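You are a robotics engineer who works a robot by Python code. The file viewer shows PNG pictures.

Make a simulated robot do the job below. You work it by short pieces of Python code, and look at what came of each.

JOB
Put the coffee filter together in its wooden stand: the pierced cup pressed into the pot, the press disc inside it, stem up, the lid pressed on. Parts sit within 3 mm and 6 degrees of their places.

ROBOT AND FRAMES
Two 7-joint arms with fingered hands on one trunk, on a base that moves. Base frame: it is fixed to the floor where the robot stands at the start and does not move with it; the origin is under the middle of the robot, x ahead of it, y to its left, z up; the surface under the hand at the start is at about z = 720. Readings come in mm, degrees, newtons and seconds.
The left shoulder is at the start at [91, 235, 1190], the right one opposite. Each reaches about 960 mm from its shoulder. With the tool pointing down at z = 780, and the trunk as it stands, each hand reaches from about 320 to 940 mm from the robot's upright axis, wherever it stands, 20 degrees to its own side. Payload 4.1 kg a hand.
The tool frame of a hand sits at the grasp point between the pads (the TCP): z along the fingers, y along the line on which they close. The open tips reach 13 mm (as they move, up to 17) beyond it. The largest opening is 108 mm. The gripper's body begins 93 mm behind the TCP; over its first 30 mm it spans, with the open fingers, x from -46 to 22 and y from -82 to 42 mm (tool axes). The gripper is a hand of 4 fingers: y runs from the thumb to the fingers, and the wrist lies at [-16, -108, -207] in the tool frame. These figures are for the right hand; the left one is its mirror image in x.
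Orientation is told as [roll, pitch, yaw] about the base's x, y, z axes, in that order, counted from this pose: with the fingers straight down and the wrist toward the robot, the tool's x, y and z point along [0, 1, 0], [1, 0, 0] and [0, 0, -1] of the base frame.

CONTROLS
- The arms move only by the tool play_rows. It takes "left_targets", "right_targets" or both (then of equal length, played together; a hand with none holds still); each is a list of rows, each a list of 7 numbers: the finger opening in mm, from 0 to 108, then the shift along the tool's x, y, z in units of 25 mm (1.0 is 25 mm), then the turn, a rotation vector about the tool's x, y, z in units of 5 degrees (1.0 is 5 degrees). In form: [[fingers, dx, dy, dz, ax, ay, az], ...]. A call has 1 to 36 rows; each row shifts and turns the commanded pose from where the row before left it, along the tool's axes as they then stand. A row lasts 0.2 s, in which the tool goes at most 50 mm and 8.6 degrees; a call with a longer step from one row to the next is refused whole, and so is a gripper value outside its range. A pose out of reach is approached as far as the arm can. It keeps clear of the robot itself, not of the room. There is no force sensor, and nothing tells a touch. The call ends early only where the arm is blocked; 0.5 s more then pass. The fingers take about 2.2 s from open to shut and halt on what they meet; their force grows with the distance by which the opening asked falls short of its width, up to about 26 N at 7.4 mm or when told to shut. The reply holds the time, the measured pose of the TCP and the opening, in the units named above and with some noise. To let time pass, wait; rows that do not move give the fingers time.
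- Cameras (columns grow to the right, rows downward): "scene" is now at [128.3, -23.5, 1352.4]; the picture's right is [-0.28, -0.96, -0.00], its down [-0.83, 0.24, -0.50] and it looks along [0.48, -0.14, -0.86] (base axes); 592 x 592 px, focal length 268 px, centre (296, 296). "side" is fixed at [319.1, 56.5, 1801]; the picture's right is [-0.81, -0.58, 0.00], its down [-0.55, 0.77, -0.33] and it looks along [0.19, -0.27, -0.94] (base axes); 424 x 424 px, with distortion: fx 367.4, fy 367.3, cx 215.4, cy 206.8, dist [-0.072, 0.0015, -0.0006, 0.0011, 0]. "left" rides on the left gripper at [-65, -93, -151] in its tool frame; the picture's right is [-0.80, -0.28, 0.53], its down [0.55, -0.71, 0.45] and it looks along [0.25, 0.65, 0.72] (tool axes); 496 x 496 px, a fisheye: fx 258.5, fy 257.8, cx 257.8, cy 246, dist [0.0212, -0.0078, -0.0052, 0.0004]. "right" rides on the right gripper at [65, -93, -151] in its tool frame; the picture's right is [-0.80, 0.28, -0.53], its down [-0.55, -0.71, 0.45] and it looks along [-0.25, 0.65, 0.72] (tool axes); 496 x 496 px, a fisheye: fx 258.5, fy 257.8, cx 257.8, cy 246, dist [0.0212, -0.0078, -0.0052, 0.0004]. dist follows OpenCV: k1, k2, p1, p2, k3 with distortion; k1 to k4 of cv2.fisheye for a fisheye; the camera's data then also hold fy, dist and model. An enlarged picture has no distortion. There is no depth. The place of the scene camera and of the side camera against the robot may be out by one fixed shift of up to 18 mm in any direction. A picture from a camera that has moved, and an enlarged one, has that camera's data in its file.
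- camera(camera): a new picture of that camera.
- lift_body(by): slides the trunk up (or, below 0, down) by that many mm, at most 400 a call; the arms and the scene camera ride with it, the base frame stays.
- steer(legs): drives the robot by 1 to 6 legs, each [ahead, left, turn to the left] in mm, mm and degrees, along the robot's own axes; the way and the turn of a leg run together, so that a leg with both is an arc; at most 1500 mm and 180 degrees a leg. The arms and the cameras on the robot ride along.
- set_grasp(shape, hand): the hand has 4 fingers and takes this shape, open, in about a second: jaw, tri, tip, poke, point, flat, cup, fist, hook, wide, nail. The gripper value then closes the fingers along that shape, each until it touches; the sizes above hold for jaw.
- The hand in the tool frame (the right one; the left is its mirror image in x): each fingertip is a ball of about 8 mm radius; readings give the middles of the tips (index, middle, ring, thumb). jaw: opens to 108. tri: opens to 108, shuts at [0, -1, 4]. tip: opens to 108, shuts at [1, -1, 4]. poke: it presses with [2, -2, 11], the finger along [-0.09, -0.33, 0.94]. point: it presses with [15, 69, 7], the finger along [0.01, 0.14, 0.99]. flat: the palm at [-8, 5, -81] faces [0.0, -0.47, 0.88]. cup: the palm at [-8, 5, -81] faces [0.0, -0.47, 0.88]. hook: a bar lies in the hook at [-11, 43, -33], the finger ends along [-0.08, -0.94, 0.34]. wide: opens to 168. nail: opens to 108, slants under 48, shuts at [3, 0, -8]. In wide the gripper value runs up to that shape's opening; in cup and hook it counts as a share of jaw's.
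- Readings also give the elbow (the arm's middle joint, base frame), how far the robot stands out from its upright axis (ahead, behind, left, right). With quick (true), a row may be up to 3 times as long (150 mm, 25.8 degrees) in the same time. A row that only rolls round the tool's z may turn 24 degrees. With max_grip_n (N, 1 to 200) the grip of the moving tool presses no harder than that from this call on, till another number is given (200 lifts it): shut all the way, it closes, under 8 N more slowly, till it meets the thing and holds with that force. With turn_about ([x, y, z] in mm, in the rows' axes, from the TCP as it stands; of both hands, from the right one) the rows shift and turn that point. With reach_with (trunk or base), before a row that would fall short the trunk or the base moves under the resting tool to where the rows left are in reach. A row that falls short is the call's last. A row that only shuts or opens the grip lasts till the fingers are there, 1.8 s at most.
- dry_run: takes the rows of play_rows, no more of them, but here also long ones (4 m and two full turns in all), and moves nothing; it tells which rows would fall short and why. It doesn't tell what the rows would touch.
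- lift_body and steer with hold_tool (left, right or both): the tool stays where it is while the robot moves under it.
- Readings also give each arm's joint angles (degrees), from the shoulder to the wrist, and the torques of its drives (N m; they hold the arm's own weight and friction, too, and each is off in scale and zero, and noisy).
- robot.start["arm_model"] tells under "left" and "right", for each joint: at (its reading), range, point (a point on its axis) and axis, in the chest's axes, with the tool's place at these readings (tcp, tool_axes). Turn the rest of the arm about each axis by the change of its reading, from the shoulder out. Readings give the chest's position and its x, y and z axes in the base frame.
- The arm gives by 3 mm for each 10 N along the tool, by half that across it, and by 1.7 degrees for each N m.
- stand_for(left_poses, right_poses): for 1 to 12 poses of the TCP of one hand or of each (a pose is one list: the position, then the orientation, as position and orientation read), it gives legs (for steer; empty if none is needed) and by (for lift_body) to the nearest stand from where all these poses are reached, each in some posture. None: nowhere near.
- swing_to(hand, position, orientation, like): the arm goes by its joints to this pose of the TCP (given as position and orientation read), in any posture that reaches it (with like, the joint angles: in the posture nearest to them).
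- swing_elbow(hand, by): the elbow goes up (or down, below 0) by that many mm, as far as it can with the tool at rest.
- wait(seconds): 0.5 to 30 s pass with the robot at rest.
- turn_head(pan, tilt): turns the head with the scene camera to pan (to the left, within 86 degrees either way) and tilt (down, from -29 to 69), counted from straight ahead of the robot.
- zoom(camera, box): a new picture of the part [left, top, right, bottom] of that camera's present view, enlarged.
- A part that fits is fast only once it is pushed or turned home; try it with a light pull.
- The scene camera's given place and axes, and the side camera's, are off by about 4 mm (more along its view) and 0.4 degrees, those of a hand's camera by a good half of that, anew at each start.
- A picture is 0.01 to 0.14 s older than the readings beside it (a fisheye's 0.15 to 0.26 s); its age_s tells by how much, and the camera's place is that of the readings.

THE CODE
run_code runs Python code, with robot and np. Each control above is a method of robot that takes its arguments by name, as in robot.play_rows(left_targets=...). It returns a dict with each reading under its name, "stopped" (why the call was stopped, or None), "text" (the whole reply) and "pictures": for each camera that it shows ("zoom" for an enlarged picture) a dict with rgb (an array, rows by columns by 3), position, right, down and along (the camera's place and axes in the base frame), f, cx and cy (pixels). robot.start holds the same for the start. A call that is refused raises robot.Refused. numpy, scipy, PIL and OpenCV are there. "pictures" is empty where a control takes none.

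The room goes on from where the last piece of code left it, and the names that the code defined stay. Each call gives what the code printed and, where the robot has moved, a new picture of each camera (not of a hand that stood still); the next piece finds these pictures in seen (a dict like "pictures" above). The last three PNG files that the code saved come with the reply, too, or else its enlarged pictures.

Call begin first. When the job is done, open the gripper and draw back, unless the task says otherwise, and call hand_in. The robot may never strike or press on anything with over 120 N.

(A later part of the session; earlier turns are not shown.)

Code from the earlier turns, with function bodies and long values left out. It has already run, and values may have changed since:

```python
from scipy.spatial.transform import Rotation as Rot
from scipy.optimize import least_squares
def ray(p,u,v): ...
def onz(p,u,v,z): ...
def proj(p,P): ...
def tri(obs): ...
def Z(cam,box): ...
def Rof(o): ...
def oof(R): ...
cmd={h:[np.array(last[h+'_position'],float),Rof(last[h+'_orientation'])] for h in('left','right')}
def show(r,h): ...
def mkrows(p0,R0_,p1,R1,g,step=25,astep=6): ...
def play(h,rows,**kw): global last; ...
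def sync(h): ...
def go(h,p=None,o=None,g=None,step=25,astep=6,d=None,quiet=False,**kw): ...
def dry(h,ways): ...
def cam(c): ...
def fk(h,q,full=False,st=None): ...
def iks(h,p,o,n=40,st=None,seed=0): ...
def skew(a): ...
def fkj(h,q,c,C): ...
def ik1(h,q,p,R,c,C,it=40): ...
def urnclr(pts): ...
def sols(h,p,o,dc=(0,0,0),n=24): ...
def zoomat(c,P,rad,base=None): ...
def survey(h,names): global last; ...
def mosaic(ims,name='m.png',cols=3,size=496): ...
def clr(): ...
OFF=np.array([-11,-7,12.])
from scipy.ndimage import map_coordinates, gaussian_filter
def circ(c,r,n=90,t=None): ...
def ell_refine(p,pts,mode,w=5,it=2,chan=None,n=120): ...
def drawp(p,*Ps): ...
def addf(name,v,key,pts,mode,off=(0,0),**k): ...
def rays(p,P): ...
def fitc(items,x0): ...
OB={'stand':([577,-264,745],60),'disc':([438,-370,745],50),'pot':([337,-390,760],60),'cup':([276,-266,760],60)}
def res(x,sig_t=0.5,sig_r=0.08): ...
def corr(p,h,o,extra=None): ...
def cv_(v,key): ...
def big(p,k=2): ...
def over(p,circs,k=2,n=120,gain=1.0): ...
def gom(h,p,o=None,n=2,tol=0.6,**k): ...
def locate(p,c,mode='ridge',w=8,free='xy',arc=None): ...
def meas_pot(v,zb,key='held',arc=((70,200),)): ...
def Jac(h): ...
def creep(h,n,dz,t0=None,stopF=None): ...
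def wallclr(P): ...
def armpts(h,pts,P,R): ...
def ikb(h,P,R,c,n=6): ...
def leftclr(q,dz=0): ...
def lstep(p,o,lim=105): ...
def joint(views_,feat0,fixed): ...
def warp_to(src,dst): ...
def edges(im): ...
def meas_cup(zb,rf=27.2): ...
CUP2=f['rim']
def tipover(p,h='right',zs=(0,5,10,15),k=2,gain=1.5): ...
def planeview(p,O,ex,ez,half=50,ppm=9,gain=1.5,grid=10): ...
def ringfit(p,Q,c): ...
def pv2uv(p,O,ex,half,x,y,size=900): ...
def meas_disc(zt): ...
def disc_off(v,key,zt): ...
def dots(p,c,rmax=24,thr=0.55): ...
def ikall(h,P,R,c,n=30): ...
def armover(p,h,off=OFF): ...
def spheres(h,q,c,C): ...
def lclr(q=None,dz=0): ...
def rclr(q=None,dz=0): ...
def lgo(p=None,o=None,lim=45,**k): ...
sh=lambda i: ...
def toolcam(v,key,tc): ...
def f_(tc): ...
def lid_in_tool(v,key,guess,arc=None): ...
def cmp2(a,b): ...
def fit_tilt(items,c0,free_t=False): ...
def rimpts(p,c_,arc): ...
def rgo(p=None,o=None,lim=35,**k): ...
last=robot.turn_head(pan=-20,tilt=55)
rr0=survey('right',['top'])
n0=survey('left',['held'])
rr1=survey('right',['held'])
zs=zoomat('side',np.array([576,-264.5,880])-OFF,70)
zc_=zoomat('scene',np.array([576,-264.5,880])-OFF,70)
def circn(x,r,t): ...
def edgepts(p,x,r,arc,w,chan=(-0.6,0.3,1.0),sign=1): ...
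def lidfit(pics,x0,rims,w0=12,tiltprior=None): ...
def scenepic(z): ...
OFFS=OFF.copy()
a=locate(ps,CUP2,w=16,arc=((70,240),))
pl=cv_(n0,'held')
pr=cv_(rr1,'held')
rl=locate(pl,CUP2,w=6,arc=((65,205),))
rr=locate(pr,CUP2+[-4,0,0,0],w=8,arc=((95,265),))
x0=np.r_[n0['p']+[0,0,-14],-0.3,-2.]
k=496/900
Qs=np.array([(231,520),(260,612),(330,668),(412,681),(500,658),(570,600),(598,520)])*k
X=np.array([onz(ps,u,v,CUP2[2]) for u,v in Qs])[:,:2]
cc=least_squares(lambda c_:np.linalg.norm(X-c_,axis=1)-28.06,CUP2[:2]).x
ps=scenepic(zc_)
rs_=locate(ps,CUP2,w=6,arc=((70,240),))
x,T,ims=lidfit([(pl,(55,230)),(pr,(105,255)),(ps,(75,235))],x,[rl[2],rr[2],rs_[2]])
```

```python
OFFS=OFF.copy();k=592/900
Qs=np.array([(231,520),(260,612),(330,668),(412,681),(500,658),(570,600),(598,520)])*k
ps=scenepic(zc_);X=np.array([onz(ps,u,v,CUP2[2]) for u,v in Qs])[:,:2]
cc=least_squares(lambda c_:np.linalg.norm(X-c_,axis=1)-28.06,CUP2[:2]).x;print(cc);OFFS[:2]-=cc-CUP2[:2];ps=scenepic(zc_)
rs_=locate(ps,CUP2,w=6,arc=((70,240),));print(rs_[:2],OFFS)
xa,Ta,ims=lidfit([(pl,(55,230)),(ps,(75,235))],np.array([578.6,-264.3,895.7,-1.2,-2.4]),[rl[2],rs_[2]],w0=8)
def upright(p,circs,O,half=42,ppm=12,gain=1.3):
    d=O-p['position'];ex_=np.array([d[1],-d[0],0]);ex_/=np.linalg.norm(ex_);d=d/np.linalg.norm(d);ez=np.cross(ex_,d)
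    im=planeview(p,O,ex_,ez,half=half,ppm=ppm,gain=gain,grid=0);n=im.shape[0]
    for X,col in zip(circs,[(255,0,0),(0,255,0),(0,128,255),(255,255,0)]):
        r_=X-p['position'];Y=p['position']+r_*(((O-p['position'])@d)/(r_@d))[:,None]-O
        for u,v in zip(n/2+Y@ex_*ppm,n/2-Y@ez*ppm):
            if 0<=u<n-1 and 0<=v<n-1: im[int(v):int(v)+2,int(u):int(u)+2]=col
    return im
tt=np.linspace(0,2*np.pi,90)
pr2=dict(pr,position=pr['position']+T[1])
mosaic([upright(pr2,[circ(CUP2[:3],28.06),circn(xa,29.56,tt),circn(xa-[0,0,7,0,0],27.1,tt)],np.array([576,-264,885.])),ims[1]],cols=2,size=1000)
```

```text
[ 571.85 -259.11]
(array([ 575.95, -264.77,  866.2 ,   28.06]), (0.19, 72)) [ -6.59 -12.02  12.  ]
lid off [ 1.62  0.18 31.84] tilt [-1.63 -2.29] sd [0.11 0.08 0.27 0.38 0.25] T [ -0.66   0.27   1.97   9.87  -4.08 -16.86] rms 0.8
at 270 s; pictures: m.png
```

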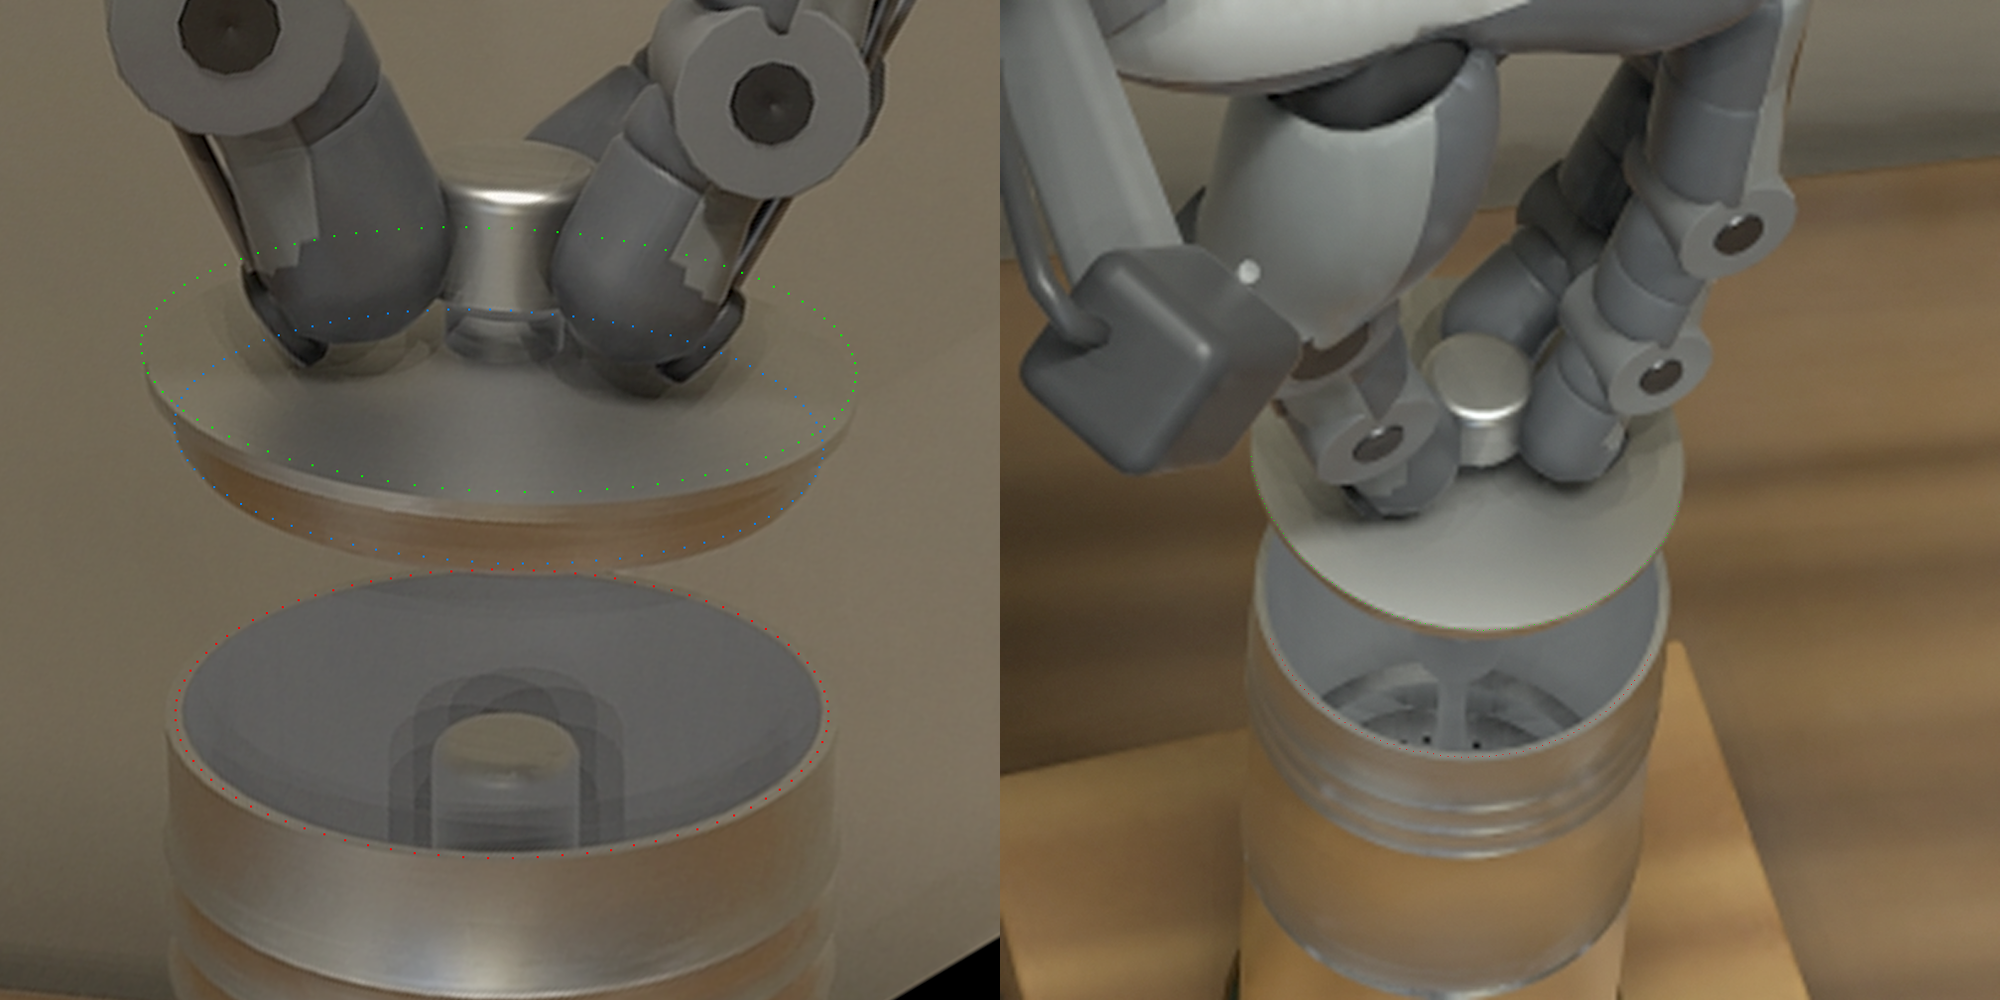

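```python
Rn=Rot.from_euler('xy',[-2.2,1.2],degrees=True).as_matrix()@cmd['left'][1]
lgo(o=Rn,d=[-2.0,0.8,-15.5],step=6,lim=55)
OB['held']=([576.3,-264.1,872],42)
def meas_lid(zoff,tilt=(0,0)):
    n=survey('left',['held']);r_=survey('right',['held'])
    pl=cv_(n,'held');pr=cv_(r_,'held')
    rl=locate(pl,CUP2,w=9,arc=((75,200),));rr=locate(pr,CUP2+[-4,0,0,0],w=9,arc=((95,265),))
    # right camera: fix height shift from the rim, x from the known cup
    tr=least_squares(lambda t_:np.r_[[np.linalg.norm(onz(dict(pr,position=pr['position']+t_),u,v,CUP2[2])[:2]-CUP2[:2])-28.06 for u,v in rr[2]],t_/5],np.zeros(3)).x
    tl=np.r_[CUP2[:2]-rl[0][:2],0]
    pl=dict(pl,position=pl['position']+tl);pr=dict(pr,position=pr['position']+tr)
    x=np.r_[CUP2[:3]+[0,0,zoff],tilt]
    for w in (14,5,3):
        Ql=edgepts(pl,x,29.56,(55,230),w);x,sd=fit_tilt([(pl,Ql)],np.r_[x[:3],29.56])
    print('left only: off',x[:3]-CUP2[:3],'tilt',x[3:],sd,rl[1],rr[1],tl,tr)
    im1=upright(pr,[circ(CUP2[:3],28.06),circn(x,29.56,tt),circn(x-[0,0,7,0,0],27.1,tt)],np.array([576.3,-264.1,870.]),half=36,ppm=14)
    return x,pl,pr,Ql,rl[2],[im1,drawp(big(dict(pl,rgb=np.clip(255*(pl['rgb']/255.)**(1/1.3),0,255).astype(np.uint8))),rl[2]*2+.5,Ql*2+.5)]
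x,pl,pr,Ql,Qr,ims=meas_lid(15)
mosaic(ims,cols=2,size=1000)
```

```text
left pos [575.1, -265.3, 894.3] ori [-1.7, -2.1, -74.8] open 6.4 elbow [420.4, 102.1, 1281.5] stopped None t 271.0
     {'sheet': 90, 'wall': 138} [76.1, -5.0, -123.7, 41.4, -13.7, 14.7, 115.6]
left only: off [-0.55 -0.54 12.01] tilt [ 0.09 -0.21] 0.05 (0.14, 59) (0.19, 58) [-0.77  0.01  0.  ] [ 0.85 -0.43  2.03]
at 272 s; pictures: scene, left, side, m.png
```

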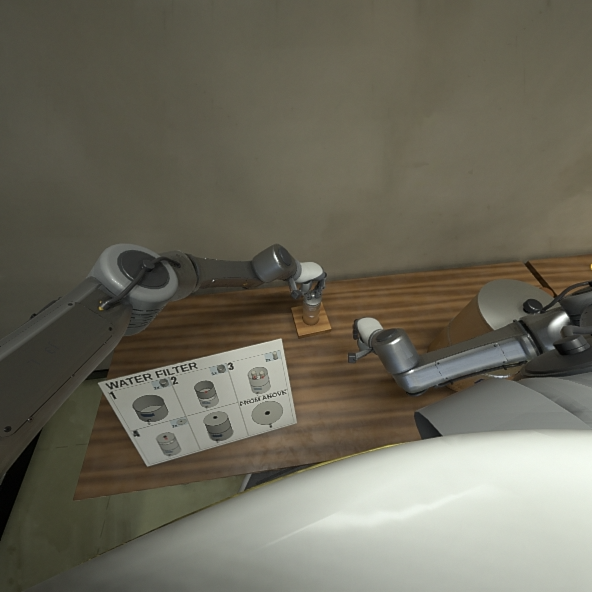

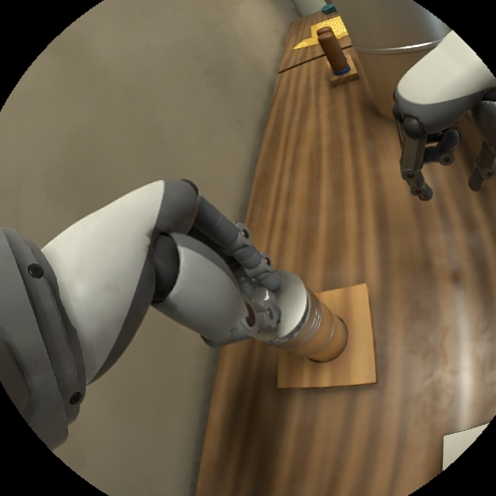

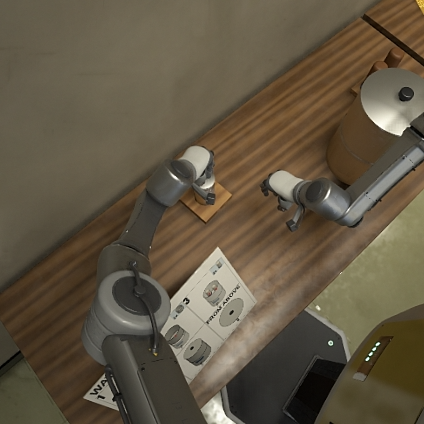

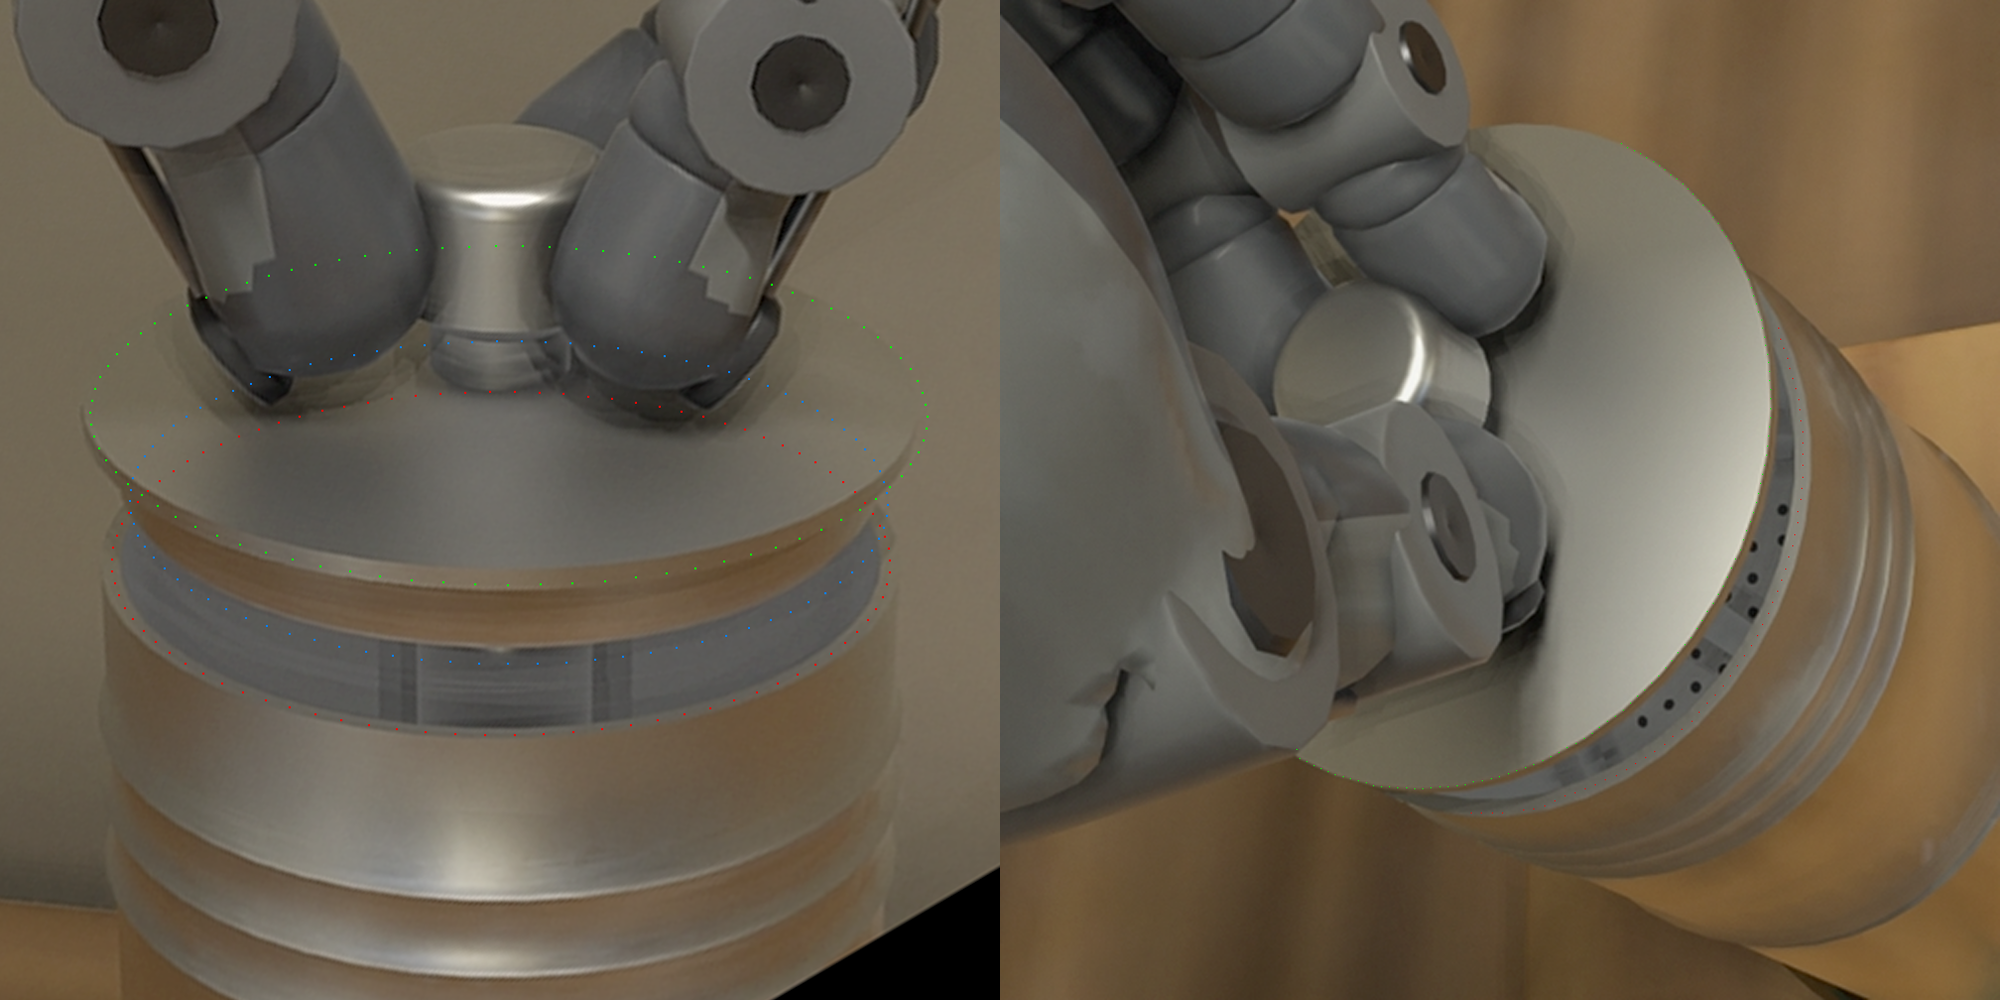

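```python
lgo(d=[1.2,0.1,-4],step=4,lim=50)
x,pl,pr,Ql,Qr,ims=meas_lid(9.5)
mosaic(ims,cols=2,size=1000)
```

```text
left pos [576.4, -262.6, 889.8] ori [-1.7, -2.1, -74.8] open 6.4 elbow [419.8, 104.1, 1268.1] stopped None t 272.8
     {'sheet': 89, 'wall': 137} [74.8, -5.0, -121.5, 39.6, -18.4, 16.0, 117.8]
left only: off [ 0.01 -0.21  8.91] tilt [ 0.11 -0.22] 0.044 (0.13, 52) (0.21, 57) [-1.19  0.3   0.  ] [ 3.05 -1.02  1.15]
at 274 s; pictures: scene, left, side, m.png
```

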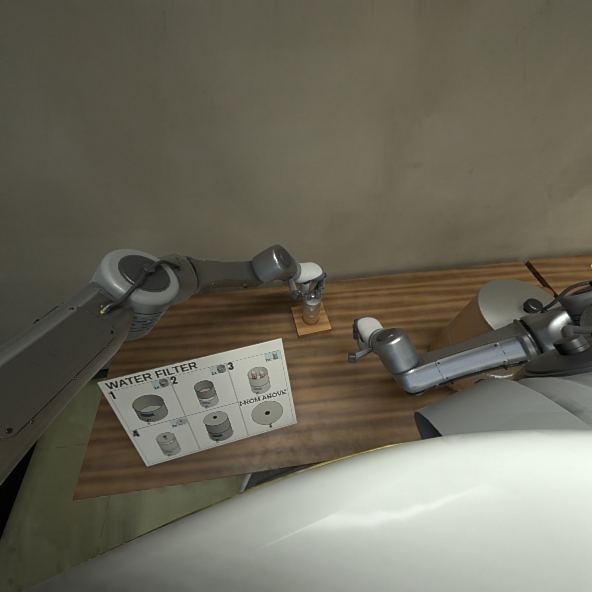

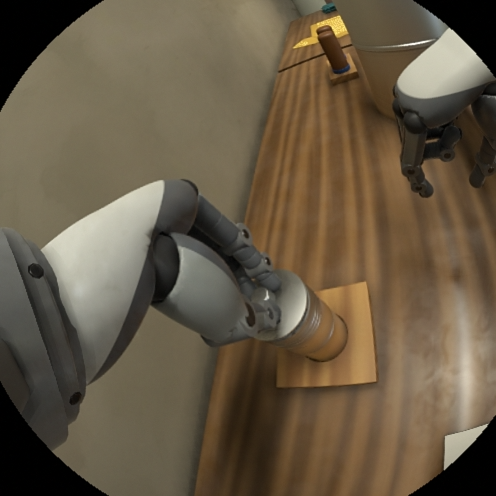

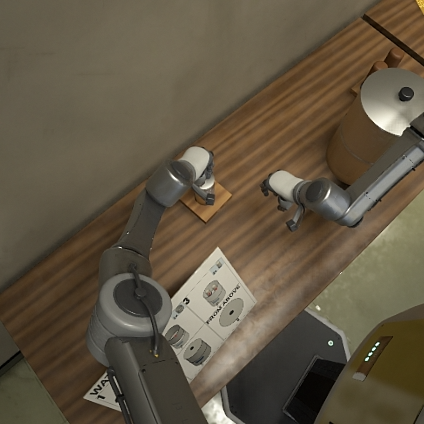

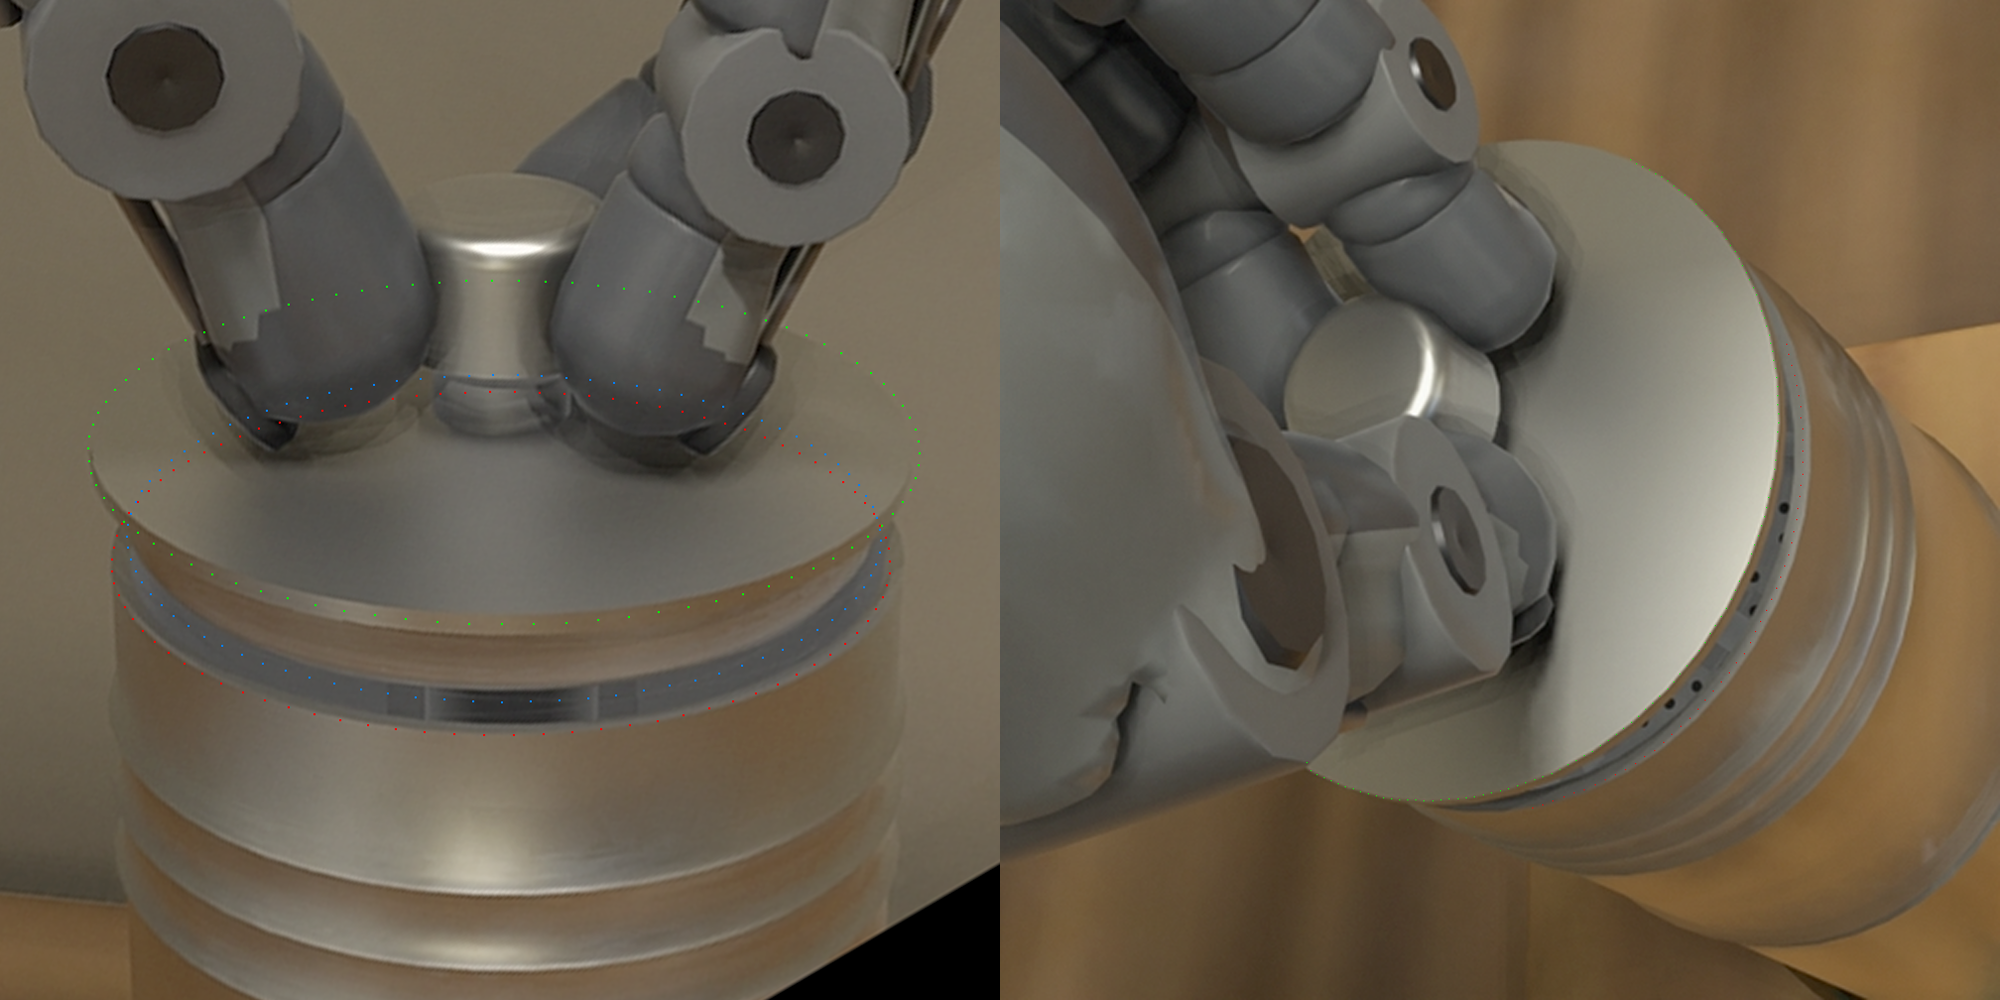

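```python
go('left',d=[0.3,-0.2,-1],quiet=True)
t0l=np.mean([robot.wait(seconds=0.5)['left_joint torques'] for _ in range(3)],0)
def sideview():
    r_=survey('right',['held']);return upright(cv_(r_,'held'),[],np.array([573,-263.5,868.]),half=38,ppm=13),r_
ims=[]
creep('left',3,-1.3,t0=t0l,stopF=6);ims.append(sideview()[0])
creep('left',3,-1.3,t0=t0l,stopF=6);ims.append(sideview()[0]);print(lclr(),last['left_fingertips'])
mosaic(ims,cols=2,size=900)
```

```text
cmd z 890.2 [576.0, -263.9, 886.9] [-1.7, -2.1, -74.8] F [0.2 0.6 0.6] tq [24.51  2.7   6.06 -0.8   0.43 -0.41  0.18] open 6.4
cmd z 888.9 [576.4, -262.5, 885.9] [-1.7, -2.1, -74.8] F [-0.5  0.7 -0. ] tq [23.27  2.09  6.11 -0.66  0.51 -0.22  0.06] open 6.4
cmd z 887.6 [576.5, -263.3, 885.5] [-1.7, -2.1, -74.8] F [-0.4  0.5 -0.7] tq [22.85  2.02  5.98 -0.77  0.47 -0.22  0.08] open 6.4
cmd z 886.3 [576.2, -261.4, 883.5] [-1.7, -2.1, -74.8] F [ 0.  -0.4 -0.9] tq [23.54  1.6   5.93 -0.72  0.5  -0.35  0.12] open 6.4
cmd z 885.0 [576.5, -262.4, 881.9] [-1.7, -2.1, -74.8] F [-0.2 -0.1 -0.4] tq [23.35  1.86  6.17 -0.68  0.51 -0.3   0.11] open 6.4
cmd z 883.7 [575.9, -262.7, 881.7] [-1.7, -2.1, -75.0] F [ 0.   0.3 -2.6] tq [23.14  2.51  5.02 -0.27  0.28 -0.29  0.13] open 6.5
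{'sheet': 85, 'wall': 138} [[-10.1, 9.6, 5.0], [10.3, 10.3, 3.5], [26.8, -5.0, -70.6], [-0.3, -12.2, 2.7]]
at 281 s; pictures: scene, left, side, m.png
```

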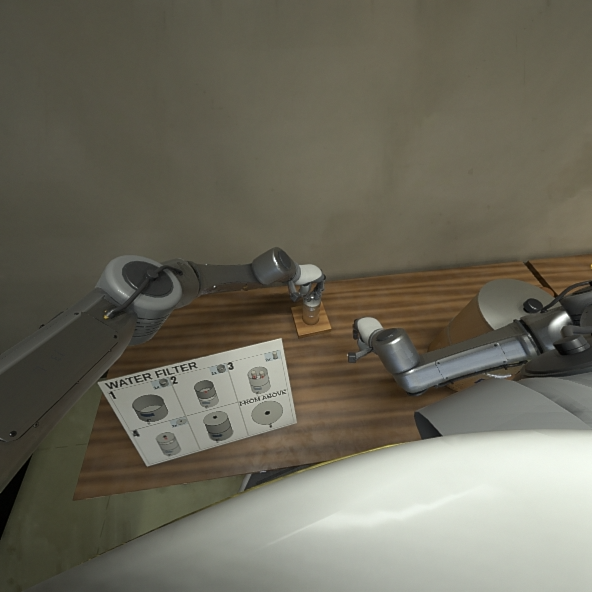

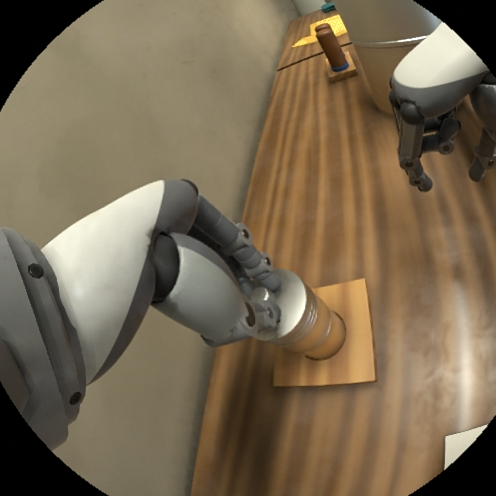

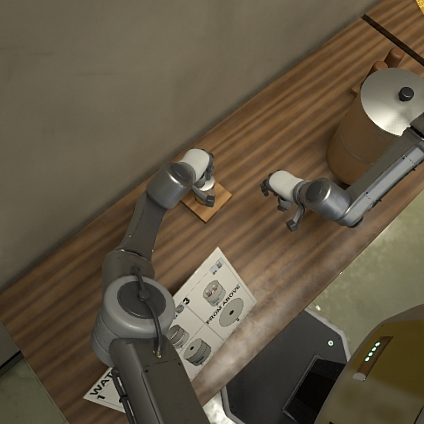

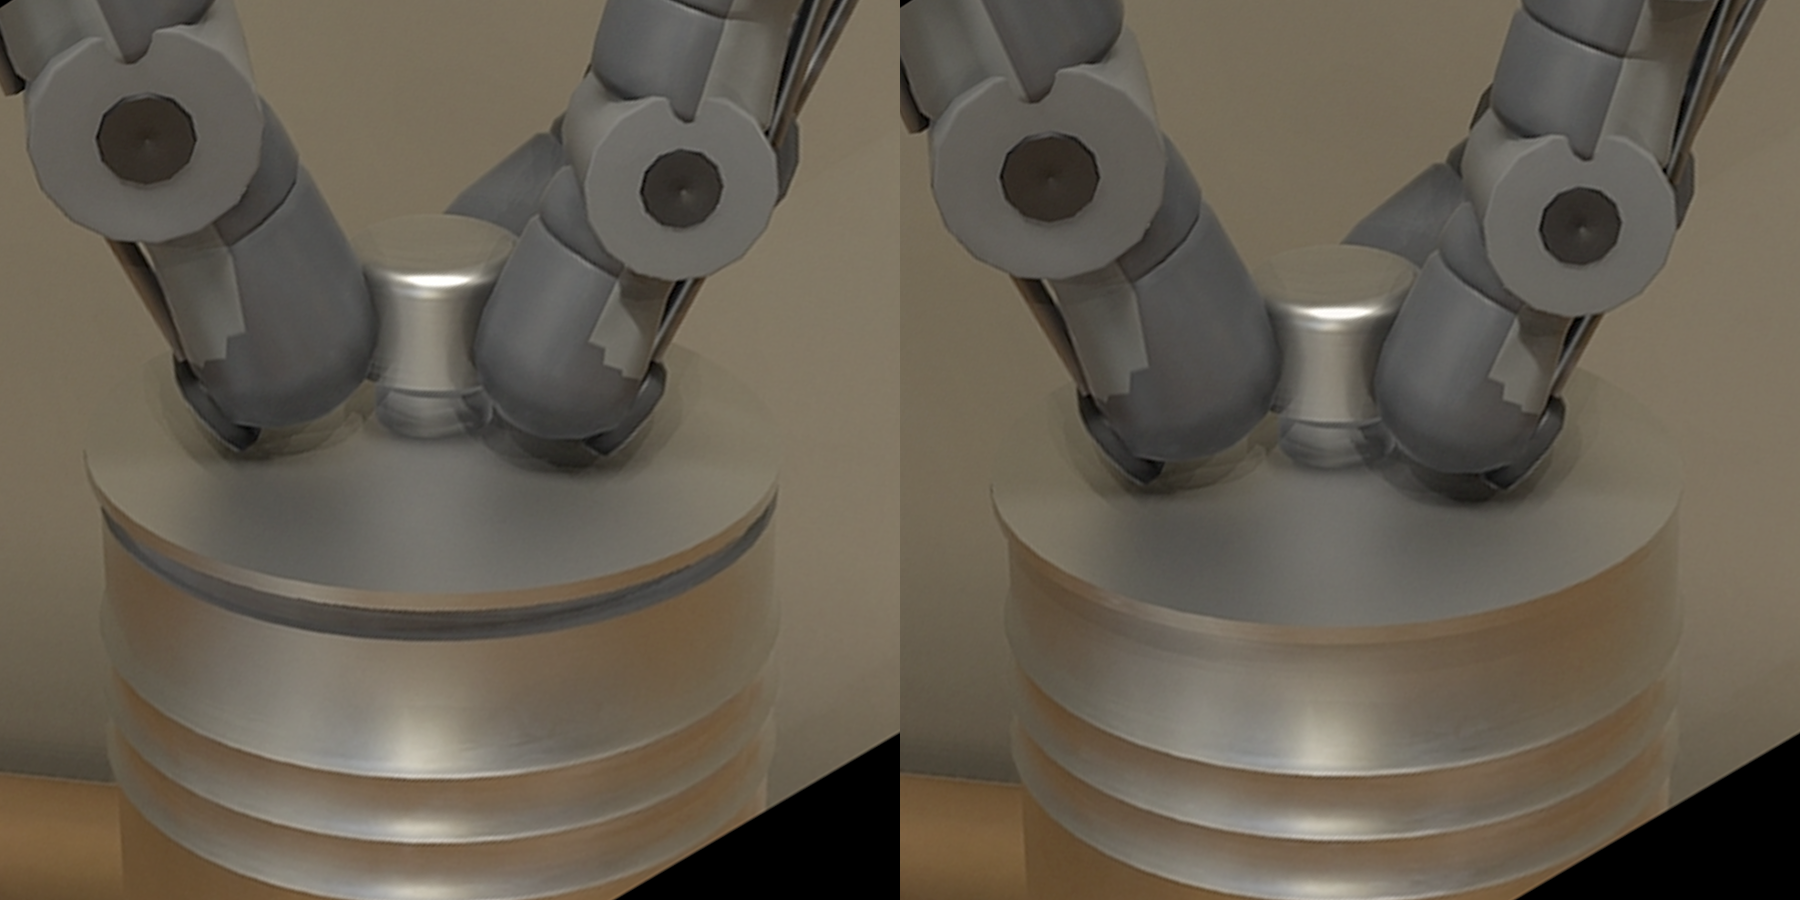

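```python
go('left',g=0,max_grip_n=14)
ims=[]
def force(h,t0):
    J=Jac(h);W=np.diag([1,1,1.5,2,6,10,10.]);return np.linalg.lstsq(W@J.T,W@(np.array(last[h+'_joint torques'])-t0),rcond=None)[0]
for i in range(4):
    creep('left',3,-1.4,t0=t0l,stopF=22)
    f=force('left',t0l);im,rv=sideview();ims.append(im);print(last['left_fingertips'],lclr())
    if abs(f[2])>20 or np.linalg.norm(f[:2])>6: break
mosaic(ims,cols=2,size=800)
```

```text
left pos [576.0, -262.5, 881.5] ori [-1.6, -2.1, -75.0] open 6.1 elbow [413.7, 103.6, 1262.6] stopped None t 281.5
cmd z 882.3 [576.1, -263.2, 881.2] [-1.7, -2.1, -75.0] F [ 0.1 -0.8 -3.5] tq [21.94  1.11  5.07 -0.84  0.44 -0.28  0.08] open 7.0
cmd z 880.9 [577.3, -264.3, 881.8] [-1.7, -2.1, -75.0] F [ 1.2 -1.4 -7. ] tq [20.95  1.99  4.24 -0.61  0.18 -0.45  0.1 ] open 6.8
cmd z 879.5 [577.7, -263.9, 881.7] [-1.7, -2.1, -75.0] F [ 1.8 -1.2 -9.2] tq [20.28  2.39  3.88 -0.64 -0.03 -0.51 -0.05] open 7.1
[[-9.8, 7.8, 4.2], [9.0, 9.0, 3.9], [26.8, -5.0, -70.6], [0.1, -12.3, 1.8]] {'sheet': 86, 'wall': 137}
cmd z 878.1 [577.6, -264.4, 881.6] [-1.7, -2.0, -74.8] F [  1.3  -1.  -11.2] tq [18.95  2.19  2.62 -0.32 -0.1  -0.31  0.01] open 6.7
cmd z 876.7 [577.6, -264.4, 881.6] [-1.7, -2.0, -74.8] F [  1.5  -1.2 -14.7] tq [17.17  1.71  1.58 -0.38 -0.31 -0.23 -0.06] open 6.8
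cmd z 875.3 [577.6, -264.5, 881.7] [-1.7, -2.0, -74.8] F [  1.7  -1.4 -15.1] tq [16.67  2.22  1.93 -0.3  -0.33 -0.29 -0.06] open 6.2
[[-9.9, 9.4, 5.8], [9.0, 9.0, 3.9], [26.8, -5.0, -70.6], [0.5, -12.5, 3.9]] {'sheet': 86, 'wall': 136}
cmd z 873.9 [577.6, -264.4, 881.6] [-1.7, -2.0, -74.8] F [  1.7  -1.5 -18.6] tq [14.43  1.86  1.09 -0.29 -0.57 -0.15 -0.12] open 6.3
cmd z 872.5 [577.6, -264.4, 881.6] [-1.7, -2.0, -74.8] F [  1.9  -2.  -21.2] tq [13.8   1.88  0.21  0.2  -0.73 -0.14 -0.12] open 6.2
cmd z 871.1 [577.7, -264.4, 881.5] [-1.7, -2.0, -74.8] F [  2.1  -1.7 -24.9] tq [11.66  2.22 -0.87  0.37 -1.   -0.06 -0.18] open 6.3
[[-9.9, 9.4, 5.8], [9.1, 10.1, 3.5], [26.8, -5.0, -70.6], [-1.8, -11.8, 3.5]] {'sheet': 87, 'wall': 136}
at 289 s; pictures: scene, side, m.png
```

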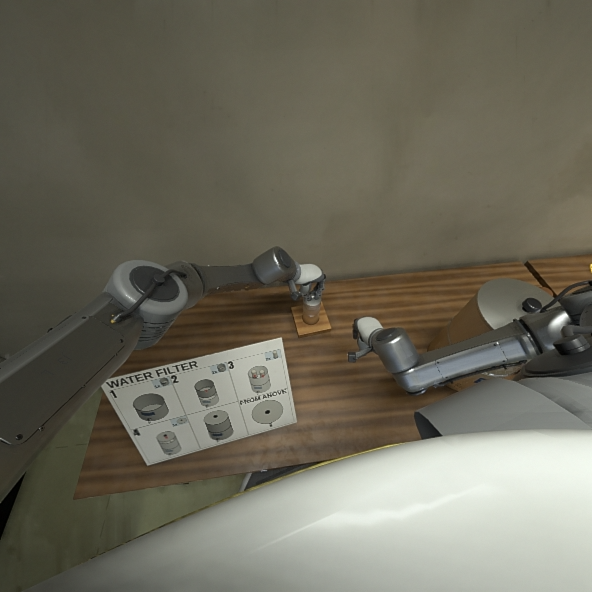

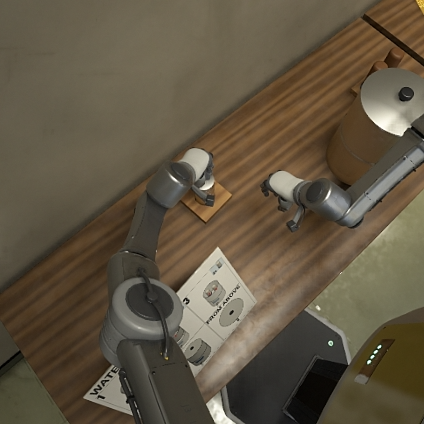

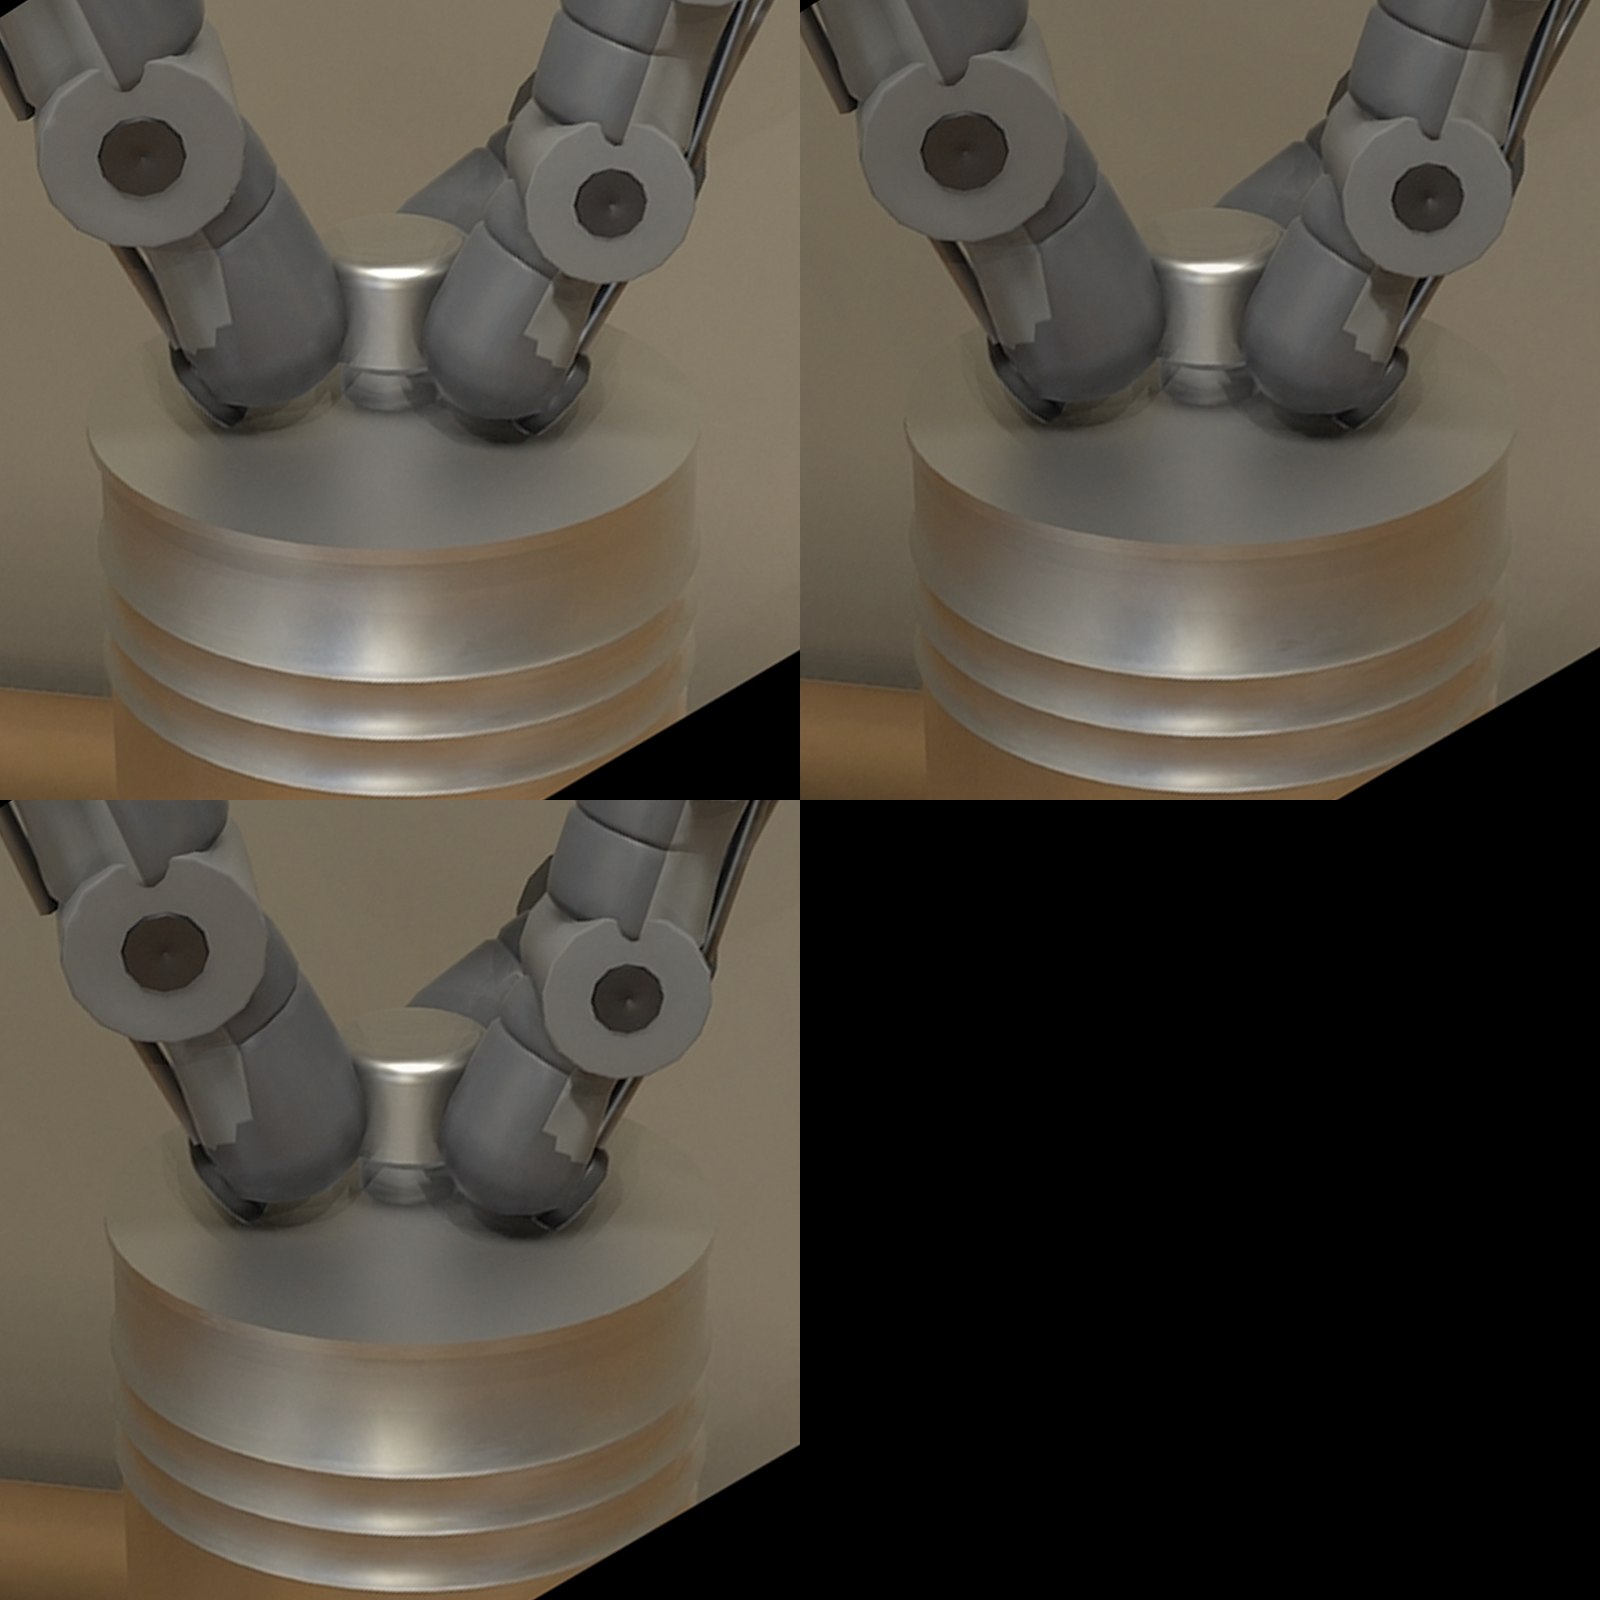

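```python
go('left',[*cmd['left'][0][:2],883.5],step=4)
OB['all']=([576.3,-264.1,815],85)
ra=survey('right',['all','held'])
creep('left',3,1.6,t0=t0l)
rb=survey('right',['all','held'])
mosaic([upright(cv_(rb,'all'),[],np.array([574,-263.5,815.]),half=80,ppm=6),cmp2(ra['all'],rb['all'])],cols=2,size=950)
```

```text
left pos [576.5, -264.2, 882.2] ori [-1.7, -2.0, -74.9] open 5.7 elbow [412.6, 103.0, 1261.9] stopped None t 290.8
cmd z 885.1 [577.0, -264.7, 883.5] [-1.6, -2.0, -74.9] F [-0.3 -0.1  1.6] tq [24.8   1.46  6.39 -0.85  0.65 -0.35  0.14] open 5.6
cmd z 886.7 [576.4, -263.6, 883.9] [-1.6, -2.2, -74.9] F [0.2 0.2 1.4] tq [25.06  2.32  6.32 -0.88  0.54 -0.46  0.17] open 5.6
cmd z 888.3 [576.0, -264.3, 886.4] [-1.6, -2.2, -74.9] F [-0.1 -0.6  0.9] tq [24.67  1.44  6.27 -0.75  0.66 -0.41  0.16] open 5.6
at 294 s; pictures: scene, left, side, m.png
```

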